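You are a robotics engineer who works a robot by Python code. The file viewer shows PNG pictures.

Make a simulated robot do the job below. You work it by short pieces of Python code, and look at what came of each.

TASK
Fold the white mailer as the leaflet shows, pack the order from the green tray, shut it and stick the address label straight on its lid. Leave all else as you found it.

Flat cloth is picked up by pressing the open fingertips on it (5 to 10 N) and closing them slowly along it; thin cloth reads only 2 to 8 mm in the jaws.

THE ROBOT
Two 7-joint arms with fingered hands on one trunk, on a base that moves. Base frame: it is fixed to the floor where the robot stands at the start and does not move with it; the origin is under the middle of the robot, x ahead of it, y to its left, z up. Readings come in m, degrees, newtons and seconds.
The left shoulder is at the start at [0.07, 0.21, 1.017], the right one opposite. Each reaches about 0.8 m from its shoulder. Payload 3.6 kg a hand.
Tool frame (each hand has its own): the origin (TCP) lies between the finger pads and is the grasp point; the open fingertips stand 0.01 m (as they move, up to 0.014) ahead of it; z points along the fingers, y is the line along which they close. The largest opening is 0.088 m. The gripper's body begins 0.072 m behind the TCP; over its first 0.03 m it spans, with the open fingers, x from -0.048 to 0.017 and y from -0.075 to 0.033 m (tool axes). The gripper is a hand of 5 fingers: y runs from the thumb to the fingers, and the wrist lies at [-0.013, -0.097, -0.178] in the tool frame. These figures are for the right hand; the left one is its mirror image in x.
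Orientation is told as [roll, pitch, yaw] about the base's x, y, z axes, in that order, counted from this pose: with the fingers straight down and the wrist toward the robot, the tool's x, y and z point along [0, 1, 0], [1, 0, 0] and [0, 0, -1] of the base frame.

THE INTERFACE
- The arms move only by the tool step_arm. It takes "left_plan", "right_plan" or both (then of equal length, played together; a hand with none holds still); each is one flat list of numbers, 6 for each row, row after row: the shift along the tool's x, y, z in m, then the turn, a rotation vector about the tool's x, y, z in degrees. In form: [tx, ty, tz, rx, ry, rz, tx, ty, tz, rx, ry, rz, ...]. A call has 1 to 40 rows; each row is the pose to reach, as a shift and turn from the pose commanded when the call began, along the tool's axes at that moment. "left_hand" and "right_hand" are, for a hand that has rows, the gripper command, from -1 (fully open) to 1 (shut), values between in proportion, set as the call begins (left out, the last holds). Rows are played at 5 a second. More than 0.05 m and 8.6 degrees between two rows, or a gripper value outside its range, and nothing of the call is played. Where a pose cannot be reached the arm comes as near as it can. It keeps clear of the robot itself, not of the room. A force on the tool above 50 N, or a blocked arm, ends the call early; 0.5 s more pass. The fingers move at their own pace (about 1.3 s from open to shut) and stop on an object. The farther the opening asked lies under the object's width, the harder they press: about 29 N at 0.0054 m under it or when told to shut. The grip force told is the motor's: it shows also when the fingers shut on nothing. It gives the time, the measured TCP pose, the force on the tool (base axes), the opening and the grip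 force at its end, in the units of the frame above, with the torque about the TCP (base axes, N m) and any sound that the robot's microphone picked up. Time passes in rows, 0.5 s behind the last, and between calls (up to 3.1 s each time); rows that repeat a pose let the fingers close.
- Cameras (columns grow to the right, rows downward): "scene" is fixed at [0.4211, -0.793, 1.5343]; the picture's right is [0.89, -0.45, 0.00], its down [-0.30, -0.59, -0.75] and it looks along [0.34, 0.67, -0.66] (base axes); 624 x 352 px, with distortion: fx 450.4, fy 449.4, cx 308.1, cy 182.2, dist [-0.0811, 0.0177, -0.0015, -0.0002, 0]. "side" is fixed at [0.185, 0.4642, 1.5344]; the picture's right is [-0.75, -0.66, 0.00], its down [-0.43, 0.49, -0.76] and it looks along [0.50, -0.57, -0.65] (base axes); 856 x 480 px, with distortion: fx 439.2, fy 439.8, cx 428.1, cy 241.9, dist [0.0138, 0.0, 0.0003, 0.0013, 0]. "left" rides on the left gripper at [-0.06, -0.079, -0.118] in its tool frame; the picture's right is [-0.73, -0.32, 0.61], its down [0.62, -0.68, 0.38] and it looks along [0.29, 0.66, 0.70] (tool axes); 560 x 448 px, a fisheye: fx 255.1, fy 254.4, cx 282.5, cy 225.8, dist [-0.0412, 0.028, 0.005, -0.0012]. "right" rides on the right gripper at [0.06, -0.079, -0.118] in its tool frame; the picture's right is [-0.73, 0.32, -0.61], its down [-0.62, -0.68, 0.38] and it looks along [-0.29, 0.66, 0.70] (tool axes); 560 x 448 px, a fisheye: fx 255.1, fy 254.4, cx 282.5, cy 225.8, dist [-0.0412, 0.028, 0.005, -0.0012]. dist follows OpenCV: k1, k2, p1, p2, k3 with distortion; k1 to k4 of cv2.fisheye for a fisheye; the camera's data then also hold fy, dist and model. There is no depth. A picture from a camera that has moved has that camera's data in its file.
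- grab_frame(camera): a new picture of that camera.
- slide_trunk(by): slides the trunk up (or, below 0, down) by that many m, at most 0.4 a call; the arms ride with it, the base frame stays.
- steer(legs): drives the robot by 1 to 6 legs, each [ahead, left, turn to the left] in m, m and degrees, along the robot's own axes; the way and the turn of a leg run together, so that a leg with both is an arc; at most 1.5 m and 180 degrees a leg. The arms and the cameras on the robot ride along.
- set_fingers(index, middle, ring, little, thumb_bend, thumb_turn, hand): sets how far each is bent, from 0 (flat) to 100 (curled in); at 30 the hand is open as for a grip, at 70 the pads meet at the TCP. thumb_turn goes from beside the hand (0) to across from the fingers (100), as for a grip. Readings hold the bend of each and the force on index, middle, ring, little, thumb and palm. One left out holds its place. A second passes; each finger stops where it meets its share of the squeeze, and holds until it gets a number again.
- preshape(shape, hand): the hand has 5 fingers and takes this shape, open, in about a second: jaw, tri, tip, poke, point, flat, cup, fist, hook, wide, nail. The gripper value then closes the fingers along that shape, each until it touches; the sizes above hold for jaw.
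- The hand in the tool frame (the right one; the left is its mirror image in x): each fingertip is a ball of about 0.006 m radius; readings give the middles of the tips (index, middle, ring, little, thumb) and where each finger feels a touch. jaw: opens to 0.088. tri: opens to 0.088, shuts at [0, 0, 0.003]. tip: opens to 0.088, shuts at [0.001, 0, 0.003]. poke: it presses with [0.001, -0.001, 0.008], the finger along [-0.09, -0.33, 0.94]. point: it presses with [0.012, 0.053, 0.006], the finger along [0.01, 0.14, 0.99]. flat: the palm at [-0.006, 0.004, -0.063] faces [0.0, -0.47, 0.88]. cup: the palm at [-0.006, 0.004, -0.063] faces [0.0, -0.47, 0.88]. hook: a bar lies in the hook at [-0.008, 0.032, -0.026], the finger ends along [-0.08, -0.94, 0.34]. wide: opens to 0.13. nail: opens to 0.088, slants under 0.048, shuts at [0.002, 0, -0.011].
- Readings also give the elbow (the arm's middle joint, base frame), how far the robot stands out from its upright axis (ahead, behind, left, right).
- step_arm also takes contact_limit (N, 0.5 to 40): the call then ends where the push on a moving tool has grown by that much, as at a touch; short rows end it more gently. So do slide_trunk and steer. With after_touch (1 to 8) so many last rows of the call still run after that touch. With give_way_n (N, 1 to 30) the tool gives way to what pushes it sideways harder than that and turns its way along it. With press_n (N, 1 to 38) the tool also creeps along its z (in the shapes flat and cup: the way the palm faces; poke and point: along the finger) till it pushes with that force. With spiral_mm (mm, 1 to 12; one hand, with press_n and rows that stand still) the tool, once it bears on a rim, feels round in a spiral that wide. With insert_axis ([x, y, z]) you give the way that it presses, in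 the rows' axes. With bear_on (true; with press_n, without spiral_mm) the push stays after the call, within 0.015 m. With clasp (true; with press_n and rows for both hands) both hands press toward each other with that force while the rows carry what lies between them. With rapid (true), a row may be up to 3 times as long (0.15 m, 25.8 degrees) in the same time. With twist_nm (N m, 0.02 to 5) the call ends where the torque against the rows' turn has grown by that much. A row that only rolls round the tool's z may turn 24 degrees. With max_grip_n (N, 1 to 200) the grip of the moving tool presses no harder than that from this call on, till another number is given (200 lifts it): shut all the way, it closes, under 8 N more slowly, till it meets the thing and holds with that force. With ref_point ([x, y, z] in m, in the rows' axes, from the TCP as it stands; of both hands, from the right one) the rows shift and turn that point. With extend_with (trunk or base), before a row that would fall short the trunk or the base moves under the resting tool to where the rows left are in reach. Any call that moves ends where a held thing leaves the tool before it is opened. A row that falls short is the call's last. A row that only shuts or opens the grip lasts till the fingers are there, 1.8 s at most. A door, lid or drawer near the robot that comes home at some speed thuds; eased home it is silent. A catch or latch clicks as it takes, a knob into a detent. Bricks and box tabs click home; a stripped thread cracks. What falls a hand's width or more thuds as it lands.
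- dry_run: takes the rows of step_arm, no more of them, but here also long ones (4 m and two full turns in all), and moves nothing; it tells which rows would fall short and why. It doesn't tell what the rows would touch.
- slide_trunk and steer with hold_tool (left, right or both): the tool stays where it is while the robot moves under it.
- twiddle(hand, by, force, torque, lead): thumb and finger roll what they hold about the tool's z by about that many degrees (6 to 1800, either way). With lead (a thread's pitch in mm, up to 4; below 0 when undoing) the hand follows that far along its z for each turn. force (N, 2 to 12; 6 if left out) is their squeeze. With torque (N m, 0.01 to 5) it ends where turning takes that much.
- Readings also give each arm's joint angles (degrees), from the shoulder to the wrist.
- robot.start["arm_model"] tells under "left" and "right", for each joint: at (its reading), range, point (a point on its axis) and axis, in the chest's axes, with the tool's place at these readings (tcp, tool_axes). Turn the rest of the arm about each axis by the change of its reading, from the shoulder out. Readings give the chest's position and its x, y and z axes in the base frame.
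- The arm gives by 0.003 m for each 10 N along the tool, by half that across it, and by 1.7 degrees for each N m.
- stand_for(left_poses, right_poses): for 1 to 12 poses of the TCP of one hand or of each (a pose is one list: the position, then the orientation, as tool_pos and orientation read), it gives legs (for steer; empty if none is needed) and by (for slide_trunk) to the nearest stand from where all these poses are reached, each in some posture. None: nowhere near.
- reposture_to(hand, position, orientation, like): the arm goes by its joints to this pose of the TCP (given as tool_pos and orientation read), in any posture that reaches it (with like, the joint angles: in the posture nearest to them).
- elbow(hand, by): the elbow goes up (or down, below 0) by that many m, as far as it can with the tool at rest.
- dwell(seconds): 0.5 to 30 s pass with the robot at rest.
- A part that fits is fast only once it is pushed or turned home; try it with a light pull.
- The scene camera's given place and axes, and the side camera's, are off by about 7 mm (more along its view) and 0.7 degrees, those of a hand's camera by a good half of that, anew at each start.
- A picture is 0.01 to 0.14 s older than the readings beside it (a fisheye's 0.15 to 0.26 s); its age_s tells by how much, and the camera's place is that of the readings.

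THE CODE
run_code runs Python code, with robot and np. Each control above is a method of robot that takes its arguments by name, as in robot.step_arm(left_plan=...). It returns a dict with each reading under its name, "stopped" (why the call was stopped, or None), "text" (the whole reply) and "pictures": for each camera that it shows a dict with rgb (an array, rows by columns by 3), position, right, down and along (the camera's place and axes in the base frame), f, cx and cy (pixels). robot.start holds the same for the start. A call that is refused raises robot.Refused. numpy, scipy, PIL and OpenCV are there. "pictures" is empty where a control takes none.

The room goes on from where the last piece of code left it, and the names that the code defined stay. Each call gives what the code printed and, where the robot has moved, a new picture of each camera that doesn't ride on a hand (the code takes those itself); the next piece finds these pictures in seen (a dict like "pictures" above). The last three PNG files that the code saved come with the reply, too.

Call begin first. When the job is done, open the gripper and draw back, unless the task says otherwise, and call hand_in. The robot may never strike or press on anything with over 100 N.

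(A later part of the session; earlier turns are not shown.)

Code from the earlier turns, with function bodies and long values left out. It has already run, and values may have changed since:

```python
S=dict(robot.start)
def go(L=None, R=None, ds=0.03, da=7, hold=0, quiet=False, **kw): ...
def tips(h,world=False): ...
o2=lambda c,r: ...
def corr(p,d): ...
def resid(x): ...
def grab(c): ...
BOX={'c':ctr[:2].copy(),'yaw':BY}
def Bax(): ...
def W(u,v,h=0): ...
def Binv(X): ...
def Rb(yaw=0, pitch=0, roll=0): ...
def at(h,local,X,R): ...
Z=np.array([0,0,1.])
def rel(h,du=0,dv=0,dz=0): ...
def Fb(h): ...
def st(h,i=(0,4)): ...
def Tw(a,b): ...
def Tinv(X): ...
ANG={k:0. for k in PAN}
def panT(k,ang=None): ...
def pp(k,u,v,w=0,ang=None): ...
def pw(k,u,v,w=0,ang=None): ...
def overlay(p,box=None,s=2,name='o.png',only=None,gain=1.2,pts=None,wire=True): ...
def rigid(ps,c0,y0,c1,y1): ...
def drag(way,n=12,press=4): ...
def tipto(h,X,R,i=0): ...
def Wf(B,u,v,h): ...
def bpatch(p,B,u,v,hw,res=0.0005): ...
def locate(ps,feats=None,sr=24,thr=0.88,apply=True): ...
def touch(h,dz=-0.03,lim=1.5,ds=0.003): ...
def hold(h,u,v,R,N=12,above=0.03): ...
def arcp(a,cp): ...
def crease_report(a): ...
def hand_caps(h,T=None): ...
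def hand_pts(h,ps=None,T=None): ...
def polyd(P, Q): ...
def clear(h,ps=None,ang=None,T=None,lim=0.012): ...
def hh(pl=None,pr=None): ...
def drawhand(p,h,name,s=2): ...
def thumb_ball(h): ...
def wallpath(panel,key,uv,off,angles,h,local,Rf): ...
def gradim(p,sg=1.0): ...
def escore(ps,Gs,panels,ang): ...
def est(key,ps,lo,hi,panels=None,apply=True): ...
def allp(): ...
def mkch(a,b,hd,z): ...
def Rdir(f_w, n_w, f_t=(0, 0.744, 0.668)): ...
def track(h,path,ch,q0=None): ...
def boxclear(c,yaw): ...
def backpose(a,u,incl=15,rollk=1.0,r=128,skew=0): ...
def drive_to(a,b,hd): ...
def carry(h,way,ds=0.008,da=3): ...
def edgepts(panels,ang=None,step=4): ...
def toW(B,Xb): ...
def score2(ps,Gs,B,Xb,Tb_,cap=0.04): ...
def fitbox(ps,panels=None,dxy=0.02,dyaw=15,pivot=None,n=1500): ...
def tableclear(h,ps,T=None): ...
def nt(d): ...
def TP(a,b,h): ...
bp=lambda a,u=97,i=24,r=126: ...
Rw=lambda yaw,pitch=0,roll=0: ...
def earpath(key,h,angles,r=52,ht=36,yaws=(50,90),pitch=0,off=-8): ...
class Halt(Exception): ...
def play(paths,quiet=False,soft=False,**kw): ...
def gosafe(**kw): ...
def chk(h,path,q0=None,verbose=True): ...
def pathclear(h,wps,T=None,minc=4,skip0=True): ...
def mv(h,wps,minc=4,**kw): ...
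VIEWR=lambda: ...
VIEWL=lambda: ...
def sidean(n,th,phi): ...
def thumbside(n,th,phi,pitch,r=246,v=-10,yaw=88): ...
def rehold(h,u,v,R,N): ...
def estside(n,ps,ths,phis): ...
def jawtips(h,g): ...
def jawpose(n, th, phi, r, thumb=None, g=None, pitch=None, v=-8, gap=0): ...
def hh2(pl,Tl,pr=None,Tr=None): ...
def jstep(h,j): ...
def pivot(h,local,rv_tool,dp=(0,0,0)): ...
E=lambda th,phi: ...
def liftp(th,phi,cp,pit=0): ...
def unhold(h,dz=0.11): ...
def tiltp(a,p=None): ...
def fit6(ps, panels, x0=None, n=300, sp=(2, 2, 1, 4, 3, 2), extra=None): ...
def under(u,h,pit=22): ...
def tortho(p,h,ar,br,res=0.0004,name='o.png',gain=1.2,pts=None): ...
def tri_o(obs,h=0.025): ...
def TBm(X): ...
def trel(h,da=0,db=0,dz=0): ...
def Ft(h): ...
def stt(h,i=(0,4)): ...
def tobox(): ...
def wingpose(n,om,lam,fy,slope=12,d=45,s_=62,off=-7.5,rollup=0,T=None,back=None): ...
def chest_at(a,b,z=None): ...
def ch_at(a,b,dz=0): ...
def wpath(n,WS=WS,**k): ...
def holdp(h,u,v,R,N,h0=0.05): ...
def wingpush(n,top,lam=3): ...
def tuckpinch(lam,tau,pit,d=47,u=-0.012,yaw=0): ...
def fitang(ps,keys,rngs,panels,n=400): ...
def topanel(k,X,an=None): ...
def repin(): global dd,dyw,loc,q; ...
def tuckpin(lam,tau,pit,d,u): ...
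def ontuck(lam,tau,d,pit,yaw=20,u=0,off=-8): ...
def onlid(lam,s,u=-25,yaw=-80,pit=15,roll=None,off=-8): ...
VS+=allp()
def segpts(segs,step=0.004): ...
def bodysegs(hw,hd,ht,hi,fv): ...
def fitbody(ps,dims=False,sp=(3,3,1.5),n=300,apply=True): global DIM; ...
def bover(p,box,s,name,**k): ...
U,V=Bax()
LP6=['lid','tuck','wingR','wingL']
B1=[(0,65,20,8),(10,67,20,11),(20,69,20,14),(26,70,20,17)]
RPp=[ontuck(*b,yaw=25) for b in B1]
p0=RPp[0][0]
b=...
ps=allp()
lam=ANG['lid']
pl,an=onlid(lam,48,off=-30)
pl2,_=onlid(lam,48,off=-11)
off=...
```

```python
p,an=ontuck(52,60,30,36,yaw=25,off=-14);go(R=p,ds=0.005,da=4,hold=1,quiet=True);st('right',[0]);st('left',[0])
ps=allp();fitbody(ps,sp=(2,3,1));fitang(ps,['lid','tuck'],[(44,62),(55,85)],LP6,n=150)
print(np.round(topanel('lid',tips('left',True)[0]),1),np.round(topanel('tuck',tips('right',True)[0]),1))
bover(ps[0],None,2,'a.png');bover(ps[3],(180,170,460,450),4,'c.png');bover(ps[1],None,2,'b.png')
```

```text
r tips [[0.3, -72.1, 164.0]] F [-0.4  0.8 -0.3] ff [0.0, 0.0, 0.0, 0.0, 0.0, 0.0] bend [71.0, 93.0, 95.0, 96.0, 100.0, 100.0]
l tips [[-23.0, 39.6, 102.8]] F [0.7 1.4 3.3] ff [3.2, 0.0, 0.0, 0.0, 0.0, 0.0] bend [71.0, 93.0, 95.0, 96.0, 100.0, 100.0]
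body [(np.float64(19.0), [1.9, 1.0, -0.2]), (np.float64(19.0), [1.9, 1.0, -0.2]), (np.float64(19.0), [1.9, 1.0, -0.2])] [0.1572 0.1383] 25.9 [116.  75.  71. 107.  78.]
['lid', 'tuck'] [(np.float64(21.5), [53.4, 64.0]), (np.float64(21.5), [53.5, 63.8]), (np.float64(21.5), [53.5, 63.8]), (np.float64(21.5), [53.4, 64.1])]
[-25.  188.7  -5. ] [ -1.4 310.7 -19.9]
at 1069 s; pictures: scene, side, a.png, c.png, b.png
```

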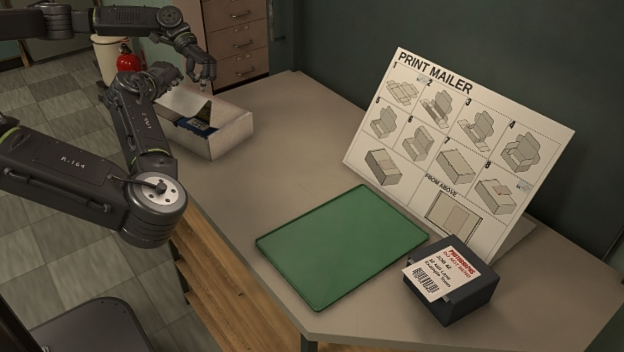

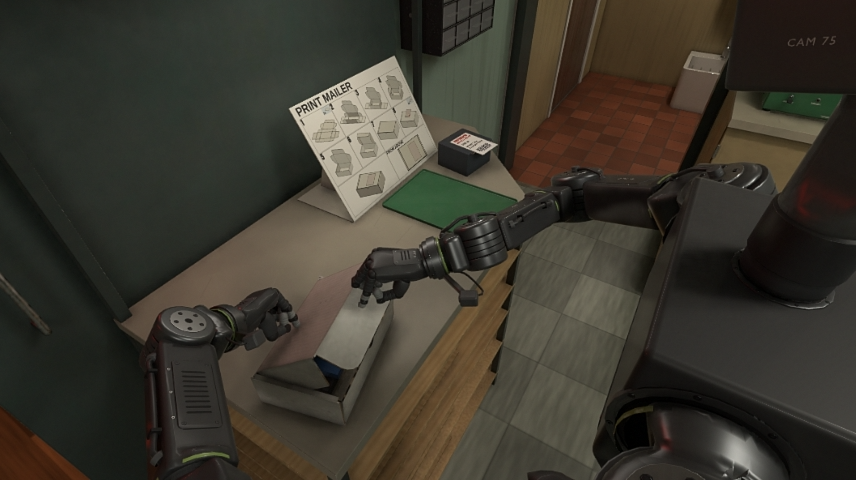

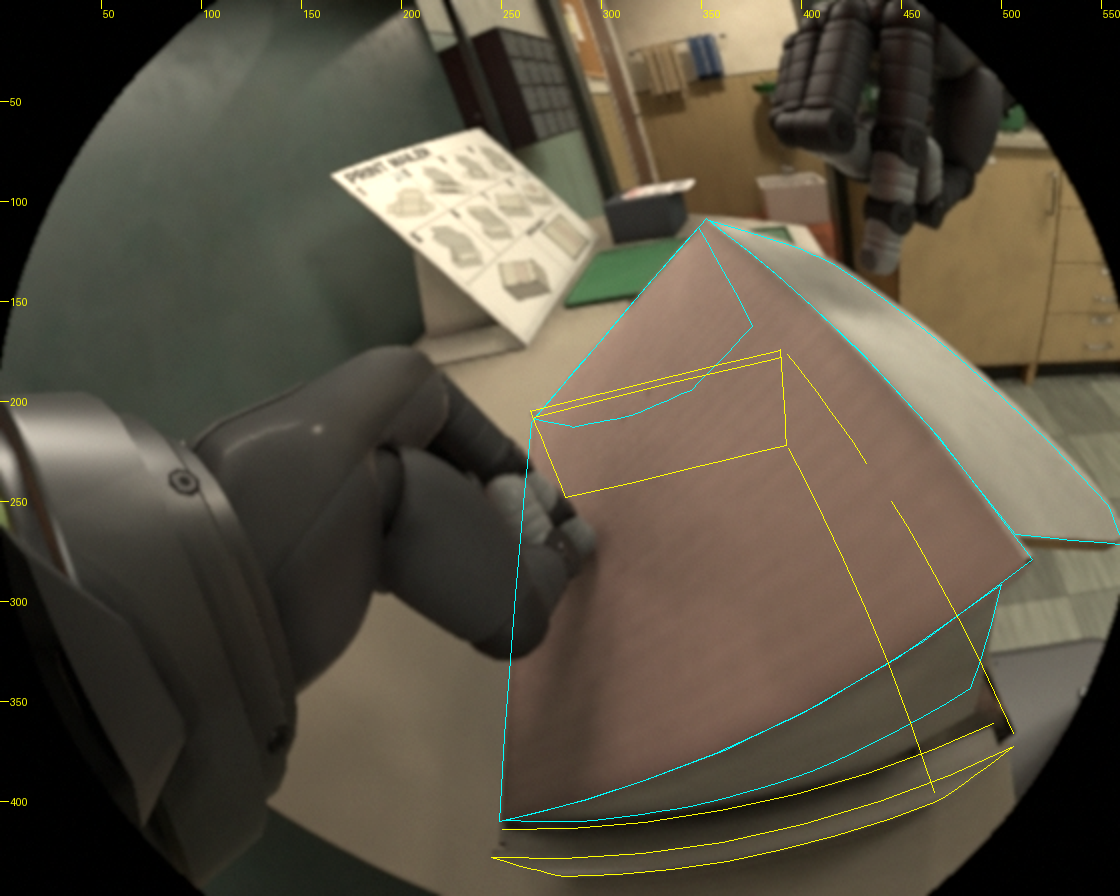

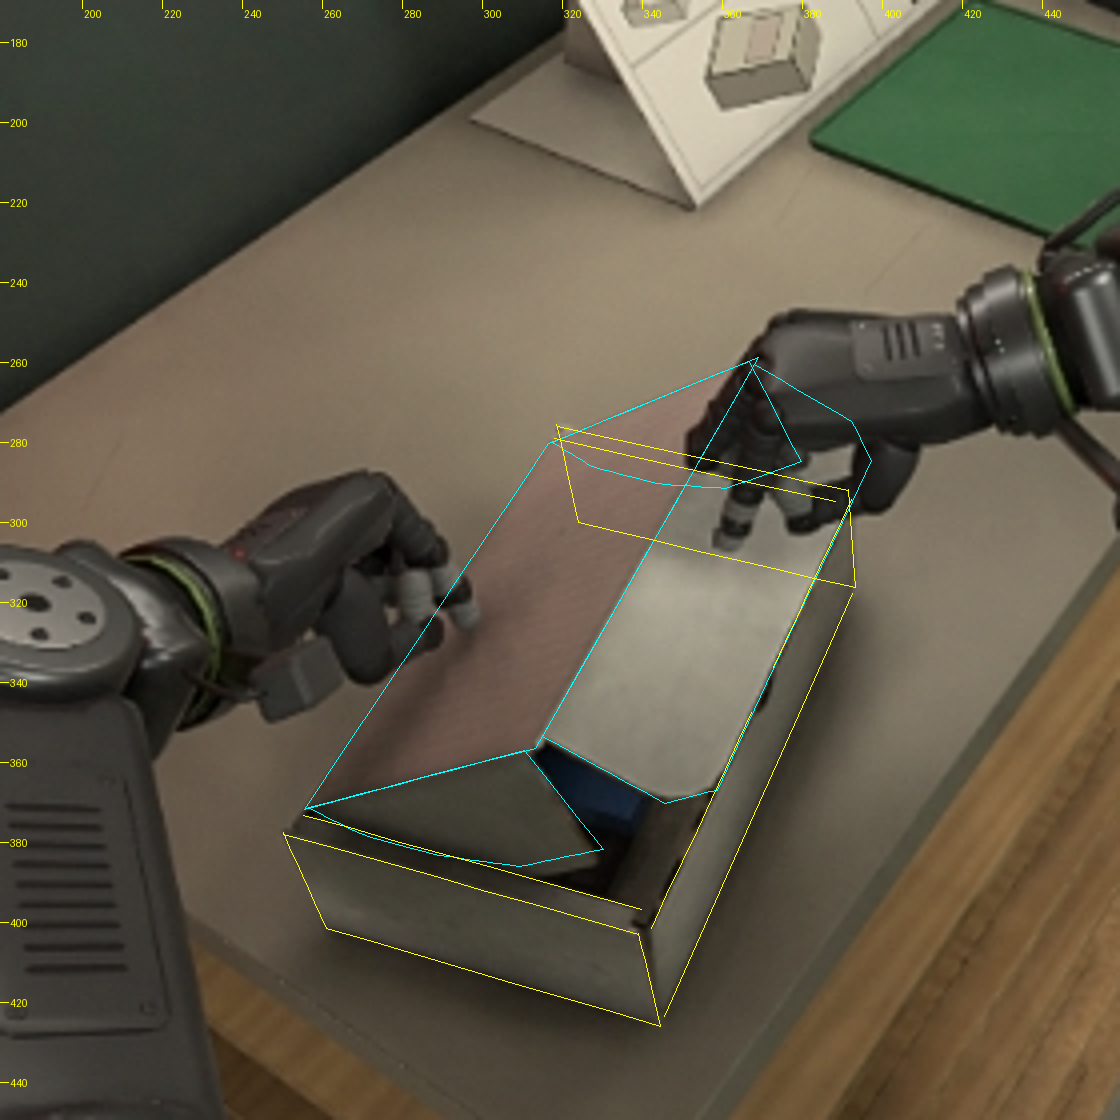

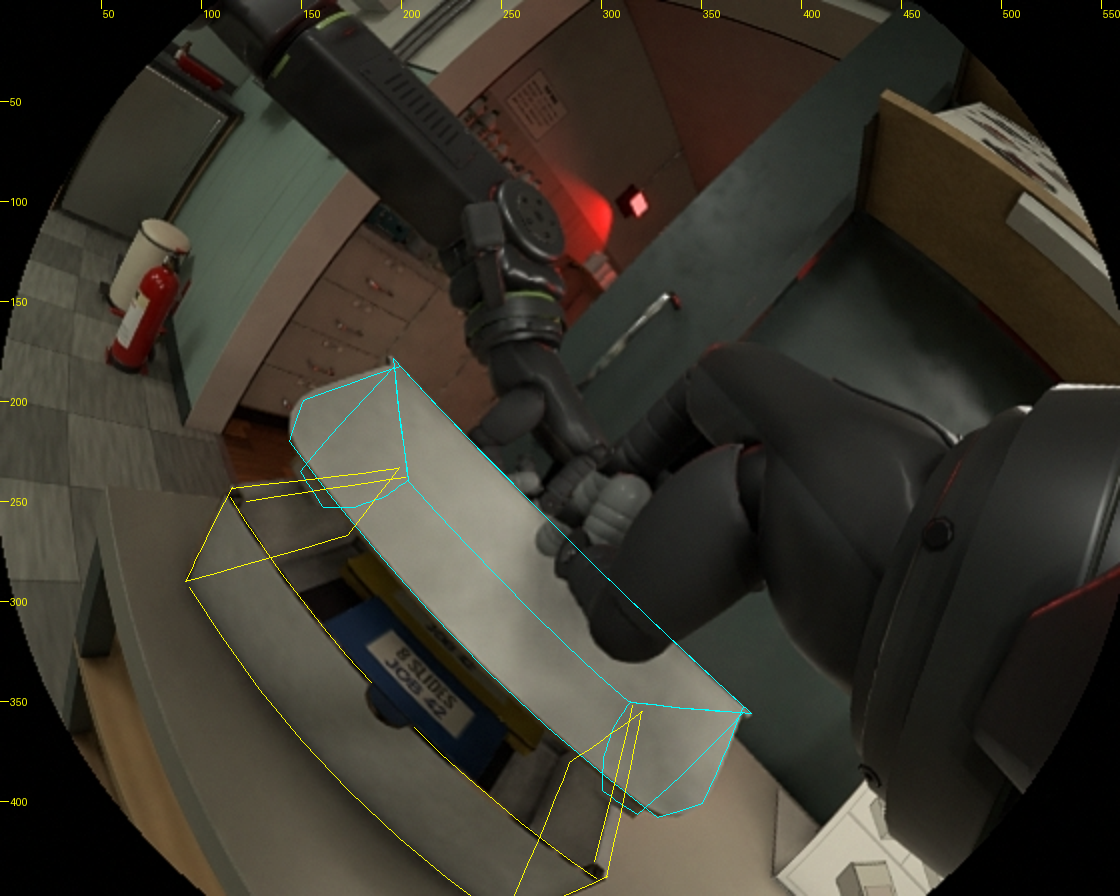

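```python
def both(seq,**k):
    L=[onlid(l,48,off=-7.3)[0] for l,t,d,p in seq];R=[ontuck(l,t,d,p,yaw=22,off=-6.5)[0] for l,t,d,p in seq]
    r=go(L=L,R=R,ds=0.004,da=4,hold=1,quiet=True,**k);st('right',[0]);st('left',[0]);ANG.update({'lid':seq[-1][0],'tuck':seq[-1][1]})
def look6():
    ps=allp();l,t=ANG['lid'],ANG['tuck'];fitbody(ps,sp=(1.5,3,1),n=150);fitang(ps,['lid','tuck'],[(l-6,l+6),(t-12,t+8)],LP6,n=120)
    print('left on lid',np.round(topanel('lid',tips('left',True)[0]),1),'right on tuck',np.round(topanel('tuck',tips('right',True)[0]),1),'tuck tip',np.round(Binv(pw('tuck',0,350,0))*1000,1))
    bover(ps[0],None,2,'a.png');bover(ps[3],(220,230,440,450),5,'c.png');bover(ps[1],None,2,'b.png');return ps
go(R=ontuck(53.5,60,42,40,yaw=22,off=-10)[0],ds=0.008,quiet=True)
both([(53.5,64,42,41),(54,76,42,44),(55,88,42,47),(57,98,42,50),(59,103,42,52)])
ps=look6()
```

```text
r tips [[-0.9, -73.0, 107.4]] F [ 1.2 -3.8  1.3] ff [4.0, 0.0, 0.0, 0.1, 0.0, 0.0] bend [71.0, 93.0, 95.0, 96.0, 100.0, 100.0]
l tips [[-21.0, 35.1, 99.6]] F [-0.7  1.7  2.3] ff [2.7, 0.0, 0.0, 0.1, 0.1, 0.0] bend [70.0, 93.0, 95.0, 96.0, 100.0, 100.0]
body [(np.float64(17.5), [-1.5, 9.7, 2.8]), (np.float64(17.5), [-1.5, 9.8, 2.7]), (np.float64(17.5), [-1.5, 9.6, 2.7])] [0.1532 0.1473] 28.7 [116.  75.  71. 107.  78.]
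['lid', 'tuck'] [(np.float64(19.9), [63.2, 87.3]), (np.float64(19.9), [63.2, 87.3]), (np.float64(19.9), [63.2, 87.4]), (np.float64(19.9), [63.2, 87.3])]
left on lid [-18.2 196.6  -4.6] right on tuck [ -3.3 325.1  -9.2] tuck tip [ -0.  -87.3  81.2]
at 1074 s; pictures: scene, side, a.png, c.png, b.png
```

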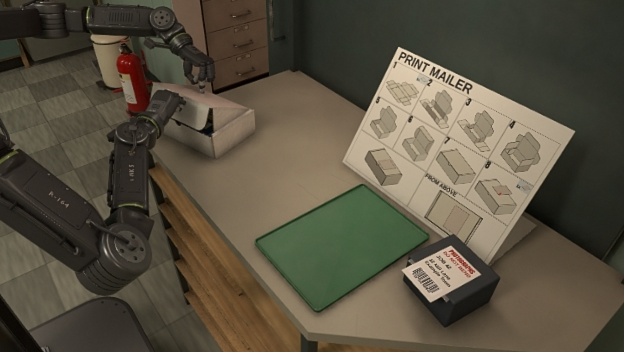

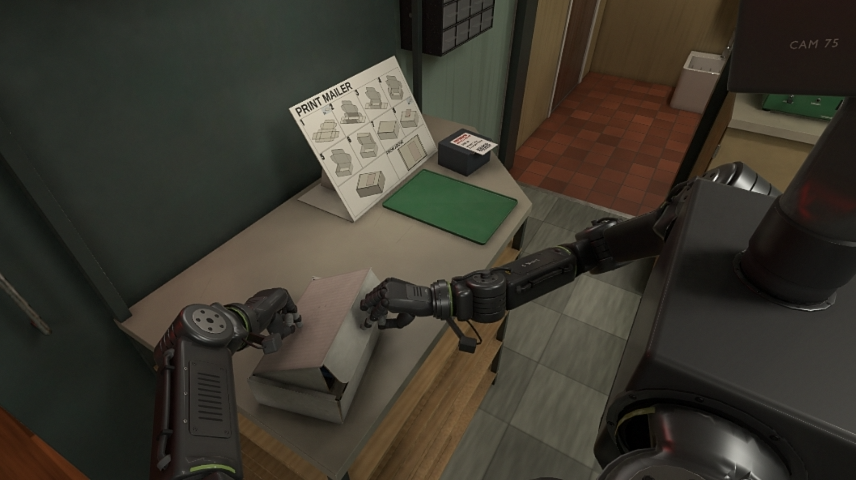

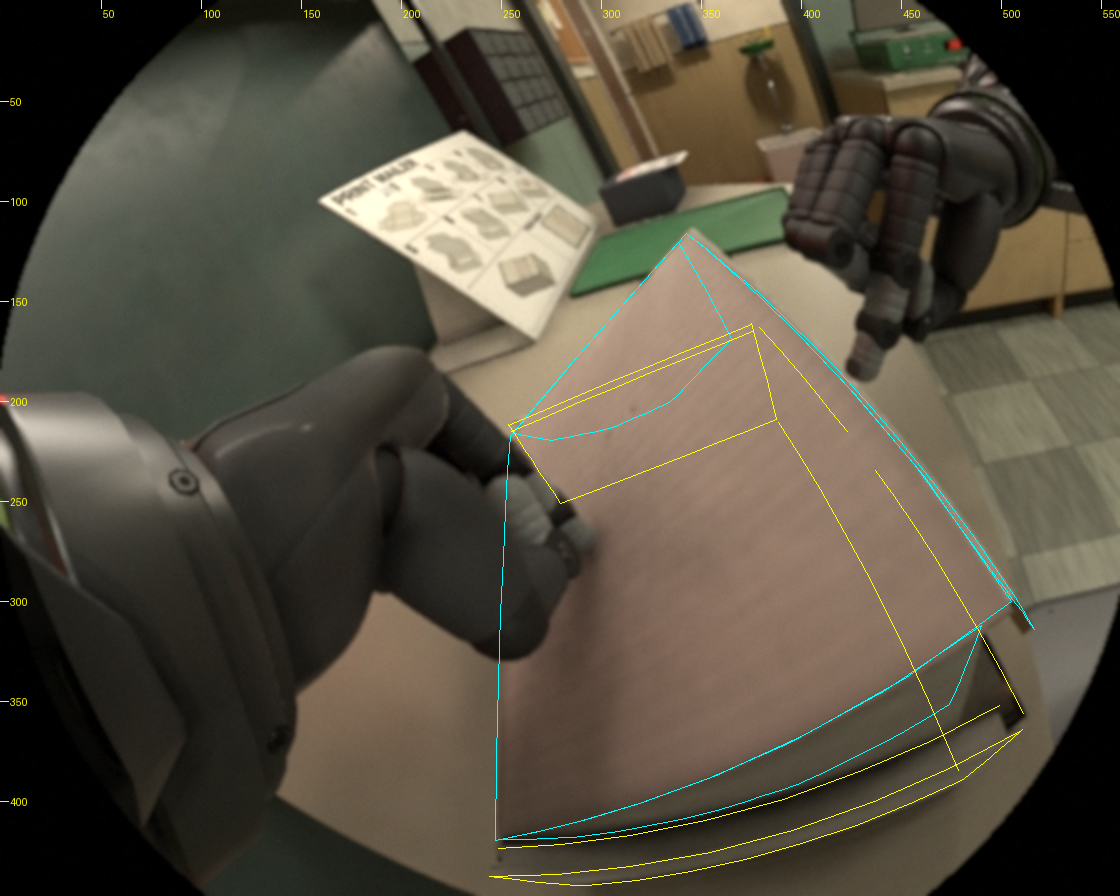

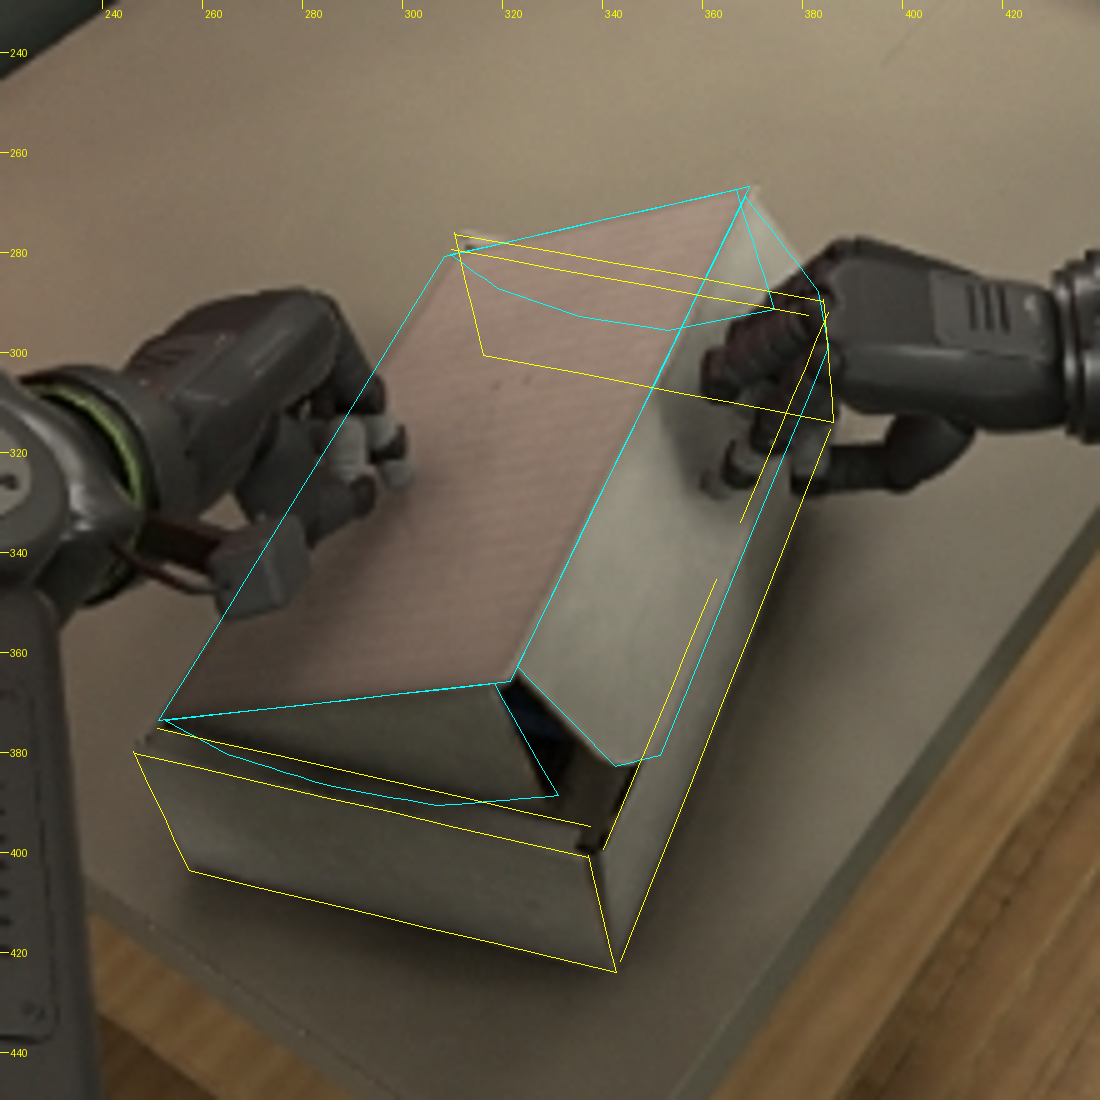

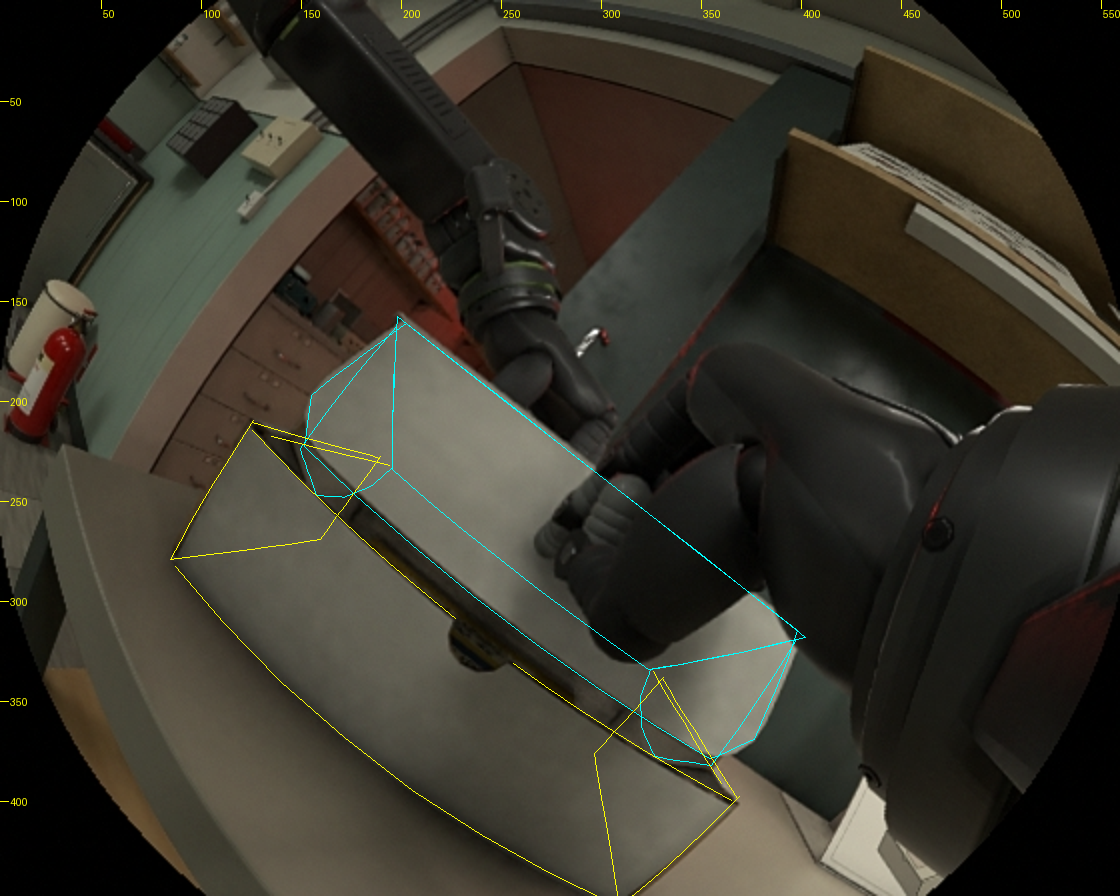

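```python
go(R=ontuck(61,70,42,48,yaw=20,off=-7)[0],ds=0.004,hold=1,quiet=True);st('right',[0])
for s_,l in [(45,60),(35,59),(26,58)]:
    go(L=onlid(l,s_,u=-10,off=-7.5)[0],ds=0.003,hold=1,quiet=True);st('left',[0])
ANG.update({'lid':58,'tuck':72});ps=look6();st('right',[0])
```

```text
r tips [[-2.4, -85.0, 121.3]] F [-0.6 -0.5  1.3] ff [0.6, 0.0, 0.0, 0.0, 0.1, 0.0] bend [68.0, 93.0, 95.0, 96.0, 100.0, 100.0]
l tips [[-10.3, 36.9, 98.0]] F [ 0.3 -0.9 -0.1] ff [0.0, 0.1, 0.1, 0.0, 0.1, 0.1] bend [71.0, 93.0, 95.0, 96.0, 100.0, 100.0]
l tips [[-10.3, 45.3, 93.9]] F [ 0.8 -0.9  0.8] ff [0.1, 0.0, 0.1, 0.0, 0.0, 0.1] bend [71.0, 93.0, 95.0, 96.0, 100.0, 100.0]
l tips [[-9.9, 52.7, 87.6]] F [ 0.8  0.7 -0.7] ff [0.0, 0.0, 0.0, 0.0, 0.0, 0.0] bend [71.0, 93.0, 95.0, 96.0, 100.0, 100.0]
body [(np.float64(16.5), [0.9, 1.1, -1.2]), (np.float64(16.5), [0.7, 0.8, -0.9]), (np.float64(16.5), [0.8, 0.9, -1.1])] [0.1537 0.1486] 27.5 [116.  75.  71. 107.  78.]
['lid', 'tuck'] [(np.float64(19.8), [61.7, 69.7]), (np.float64(19.8), [61.7, 69.7]), (np.float64(19.8), [61.7, 69.8]), (np.float64(19.8), [61.7, 69.6])]
left on lid [-11.9 169.   -4.7] right on tuck [ -0.9 325.5  -8.8] tuck tip [   0.  -101.8   97.9]
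r tips [[-0.9, -89.1, 120.6]] F [ 0.4 -0.7  1.5] ff [1.5, 0.0, 0.0, 0.0, 0.0, 0.0] bend [71.0, 93.0, 95.0, 96.0, 100.0, 100.0]
at 1081 s; pictures: scene, side, a.png, c.png, b.png
```

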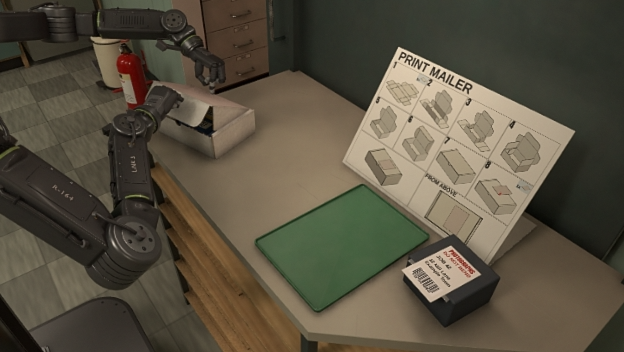

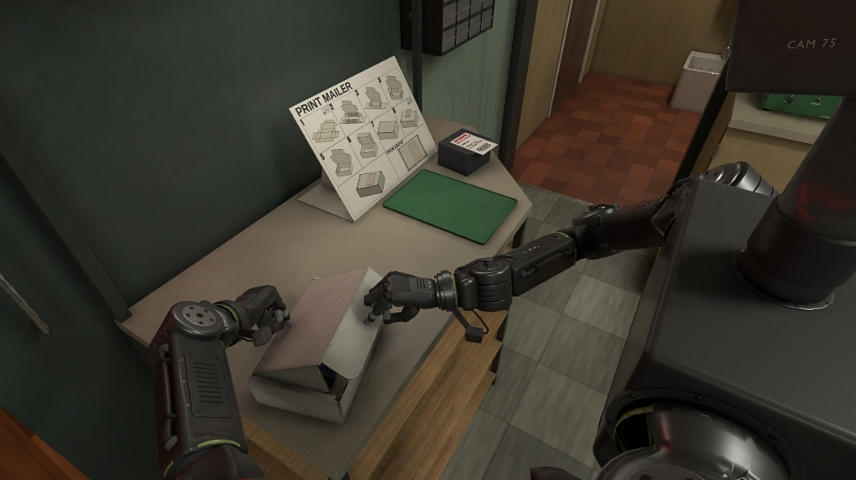

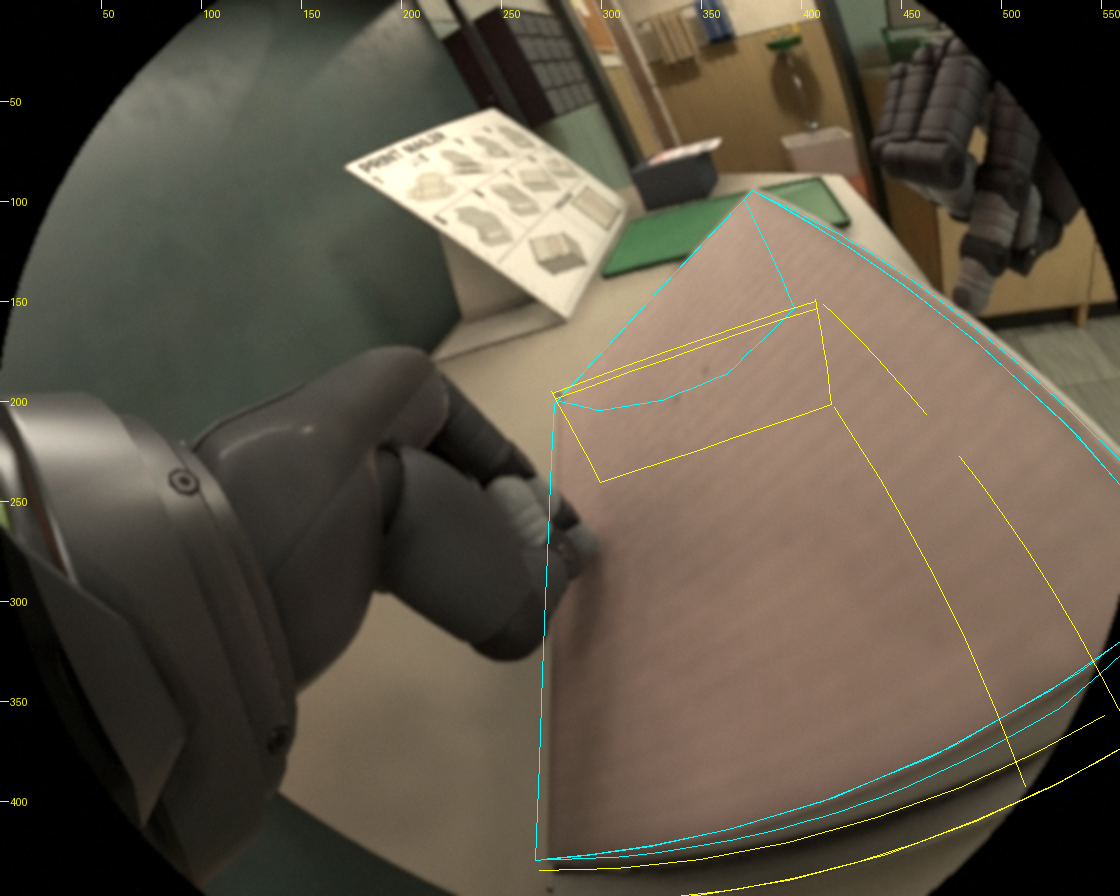

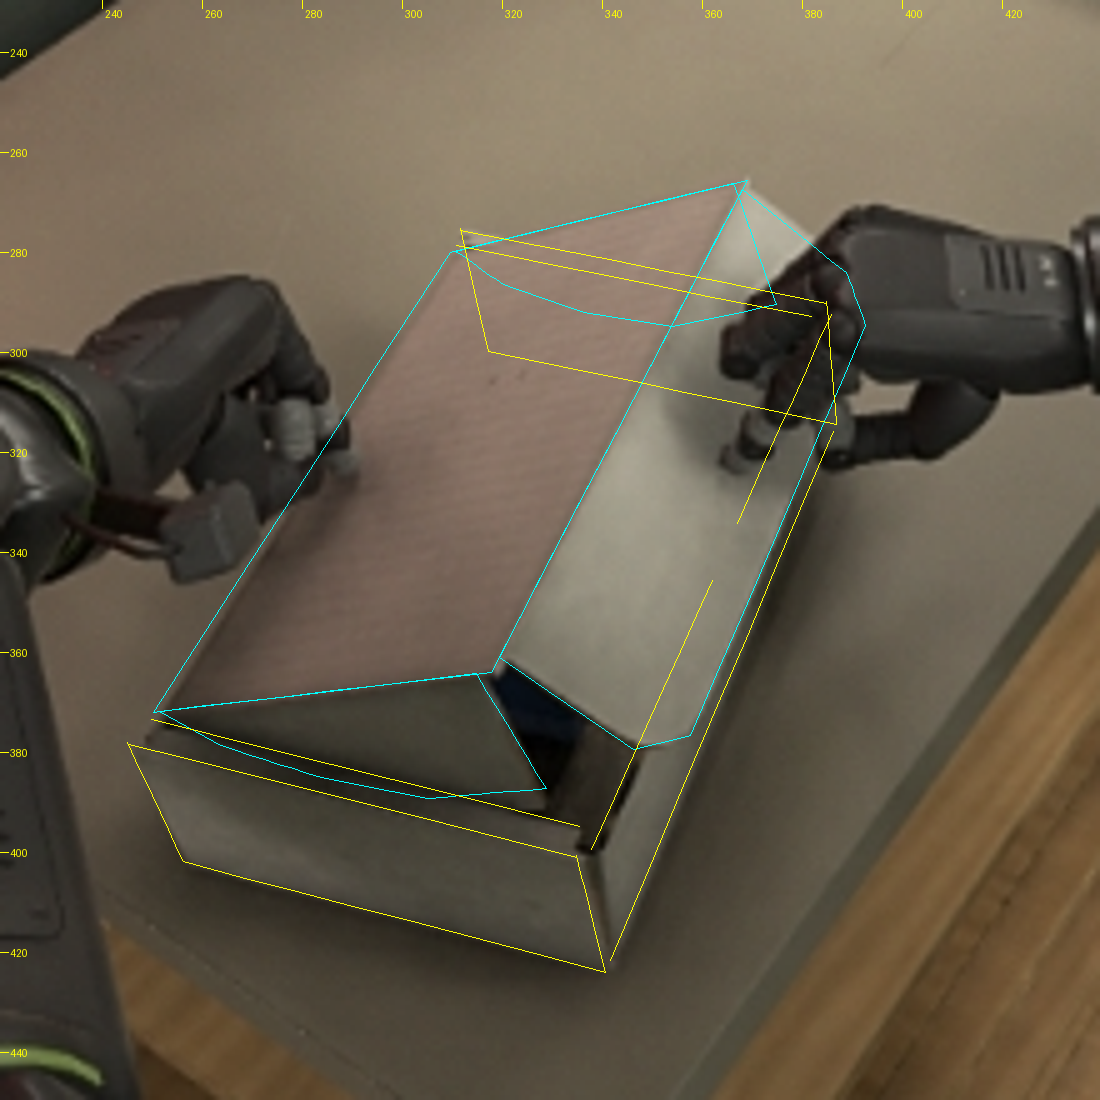

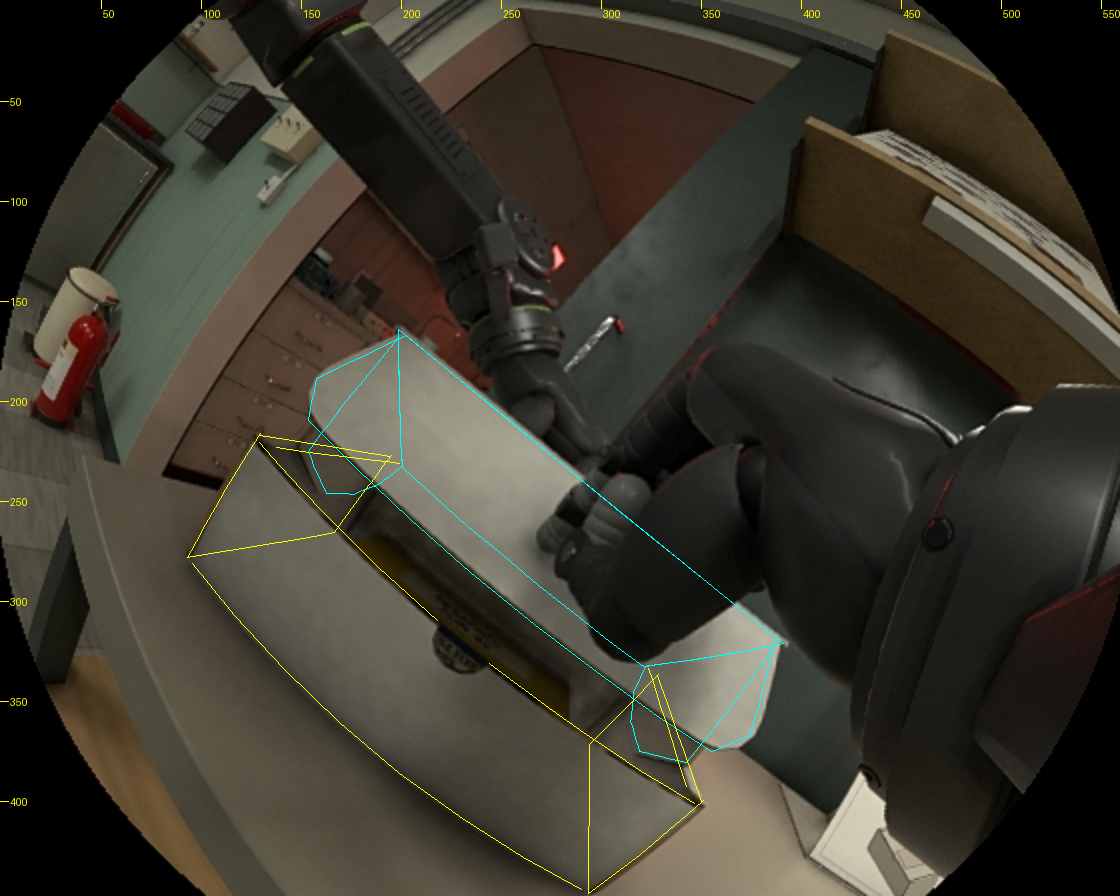

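```python
U,V=Bax();BOX['c']=BOX['c']-0.0015*V[:2]
go(R=ontuck(58,68,42,47,yaw=20,off=-7.5)[0],ds=0.004,hold=1,quiet=True);st('right',[0])
for off in (-7,-5.5,-4,-2.5,-1):
    go(L=onlid(58,24,u=-5,off=off)[0],hold=2,quiet=True);st('left',[0]);print(S['right_finger forces'][0])
    if S['left_finger forces'][0]>3.5: break
offL=off;print(offL)
ANG.update({'lid':58,'tuck':68});ps=look6()
```

```text
r tips [[-1.7, -88.9, 129.6]] F [-0.8  1.   1.5] ff [0.5, 0.0, 0.1, 0.0, 0.0, 0.0] bend [72.0, 93.0, 95.0, 96.0, 100.0, 100.0]
l tips [[-4.9, 55.4, 87.7]] F [-0.1  2.   2.5] ff [2.4, 0.1, 0.0, 0.0, 0.0, 0.1] bend [71.0, 93.0, 95.0, 96.0, 100.0, 100.0]
0.4
l tips [[-4.3, 55.5, 86.8]] F [-2.   1.   3.1] ff [3.4, 0.1, 0.1, 0.0, 0.0, 0.0] bend [71.0, 93.0, 95.0, 96.0, 100.0, 100.0]
0.6
l tips [[-4.4, 55.2, 85.2]] F [-1.9  1.2  5.2] ff [5.2, 0.0, 0.0, 0.1, 0.0, 0.0] bend [70.0, 93.0, 95.0, 96.0, 100.0, 100.0]
0.1
-4
body [(np.float64(15.7), [1.3, -1.0, -0.2]), (np.float64(15.7), [1.2, -0.9, -0.2]), (np.float64(15.7), [0.4, -0.2, 0.1])] [0.1556 0.1466] 27.3 [116.  75.  71. 107.  78.]
['lid', 'tuck'] [(np.float64(19.1), [59.6, 64.3]), (np.float64(19.1), [59.6, 64.3]), (np.float64(19.1), [59.6, 64.4]), (np.float64(19.1), [59.6, 64.4])]
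left on lid [ -5.8 163.7  -4.1] right on tuck [ -2.8 322.7  -8.4] tuck tip [  -0.  -104.2  109.1]
at 1086 s; pictures: scene, side, a.png, c.png, b.png
```

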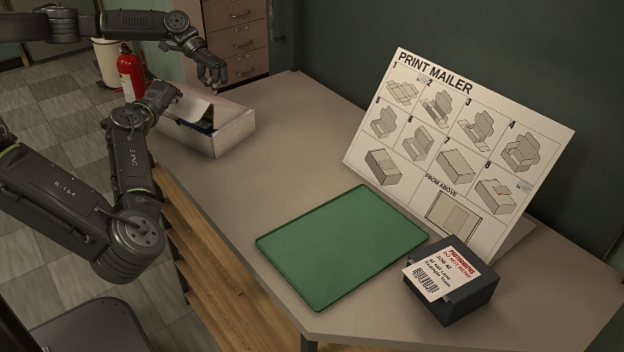

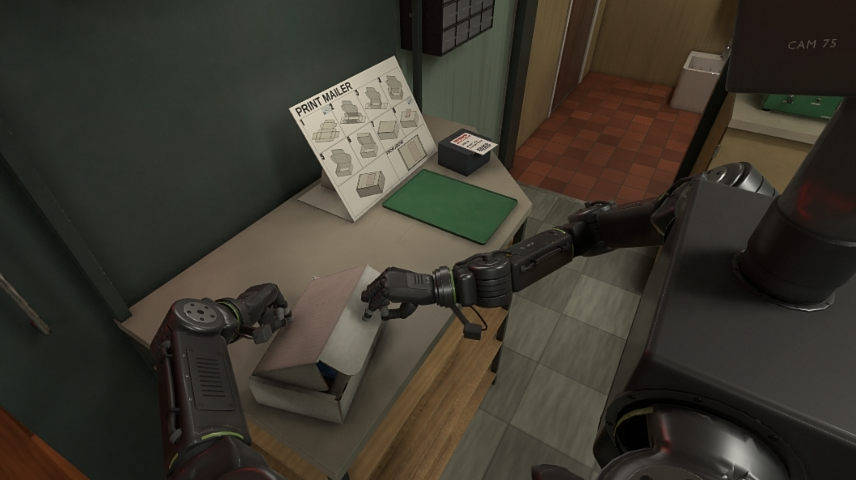

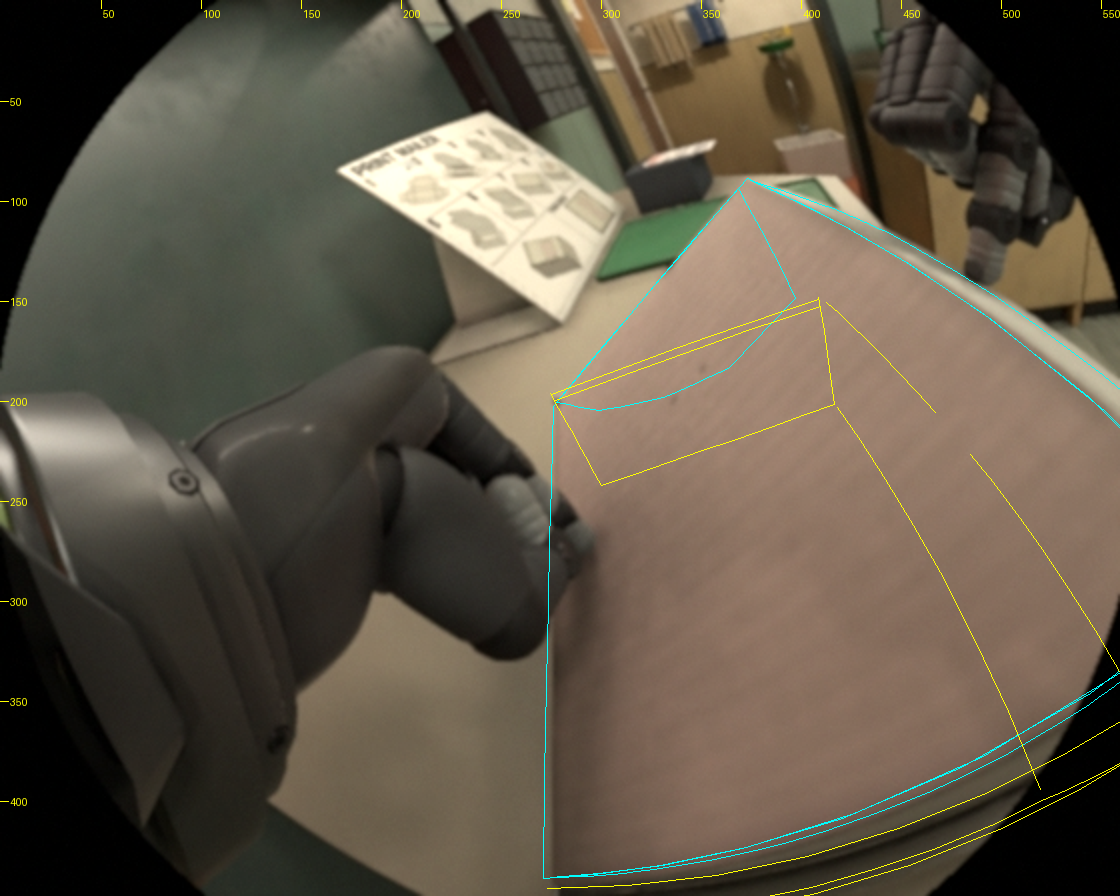

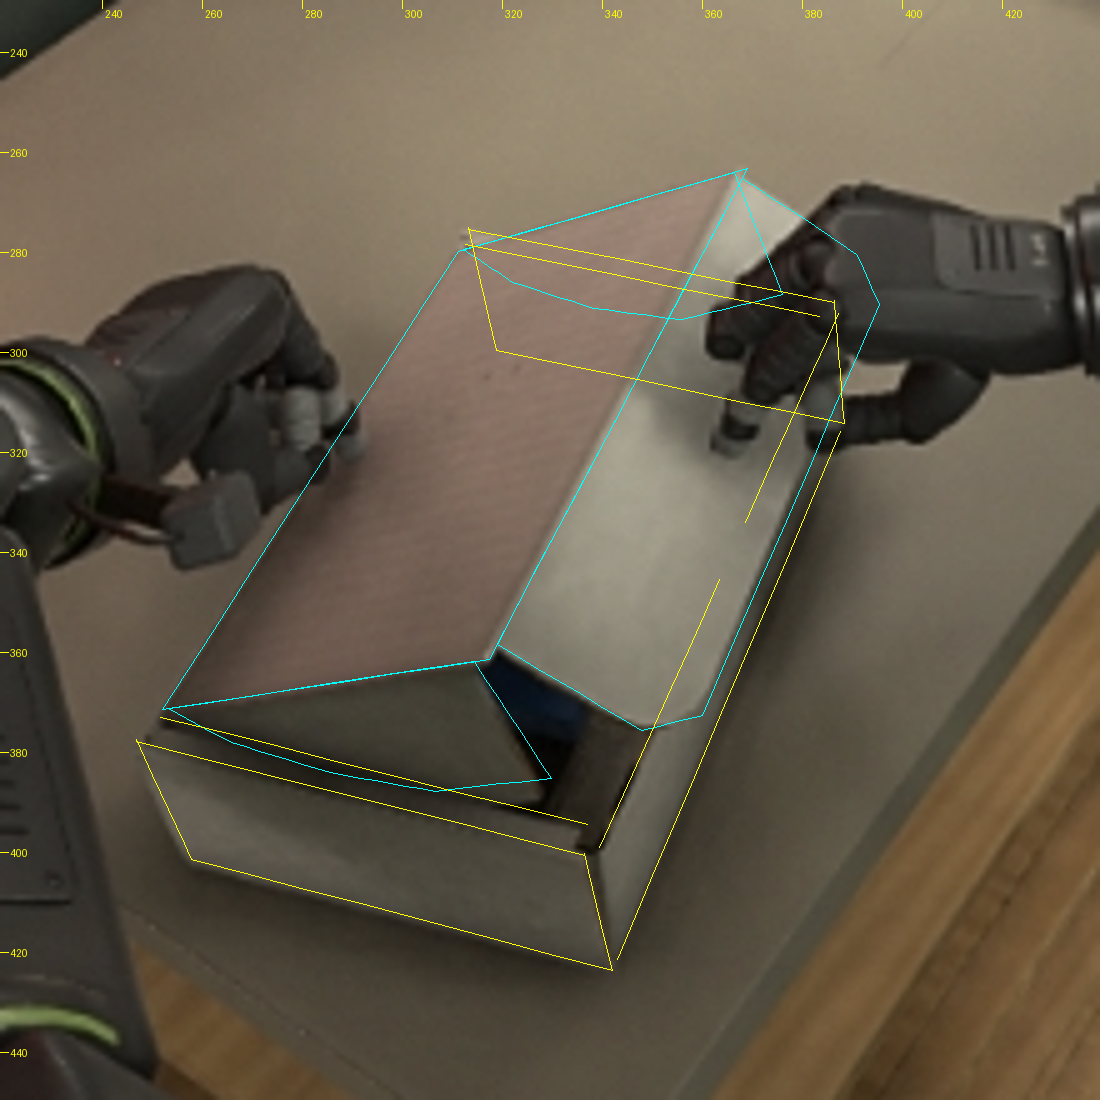

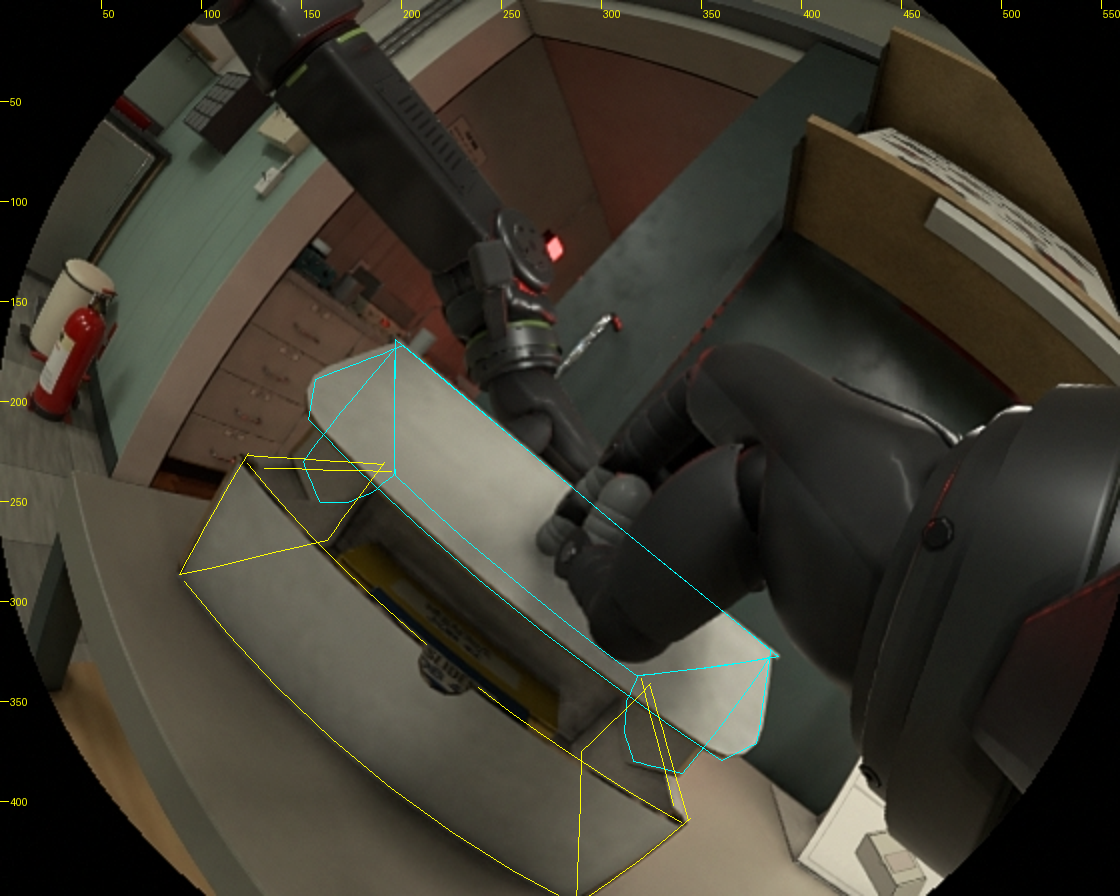

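```python
import inspect
look6()
```

```text
body [(np.float64(15.7), [-0.1, 0.0, -0.1]), (np.float64(15.7), [-0.0, 0.0, -0.1]), (np.float64(15.7), [-0.1, -0.0, -0.1])] [0.1555 0.1466] 27.3 [116.  75.  71. 107.  78.]
['lid', 'tuck'] [(np.float64(19.1), [59.6, 64.4]), (np.float64(19.1), [59.5, 64.5]), (np.float64(18.3), [58.8, 70.0]), (np.float64(18.3), [58.7, 70.1])]
left on lid [ -5.8 163.8  -4. ] right on tuck [ -2.6 322.9  -8.4] tuck tip [  -0.  -104.1  109.2]
at 1086 s; pictures: a.png, c.png, b.png
```

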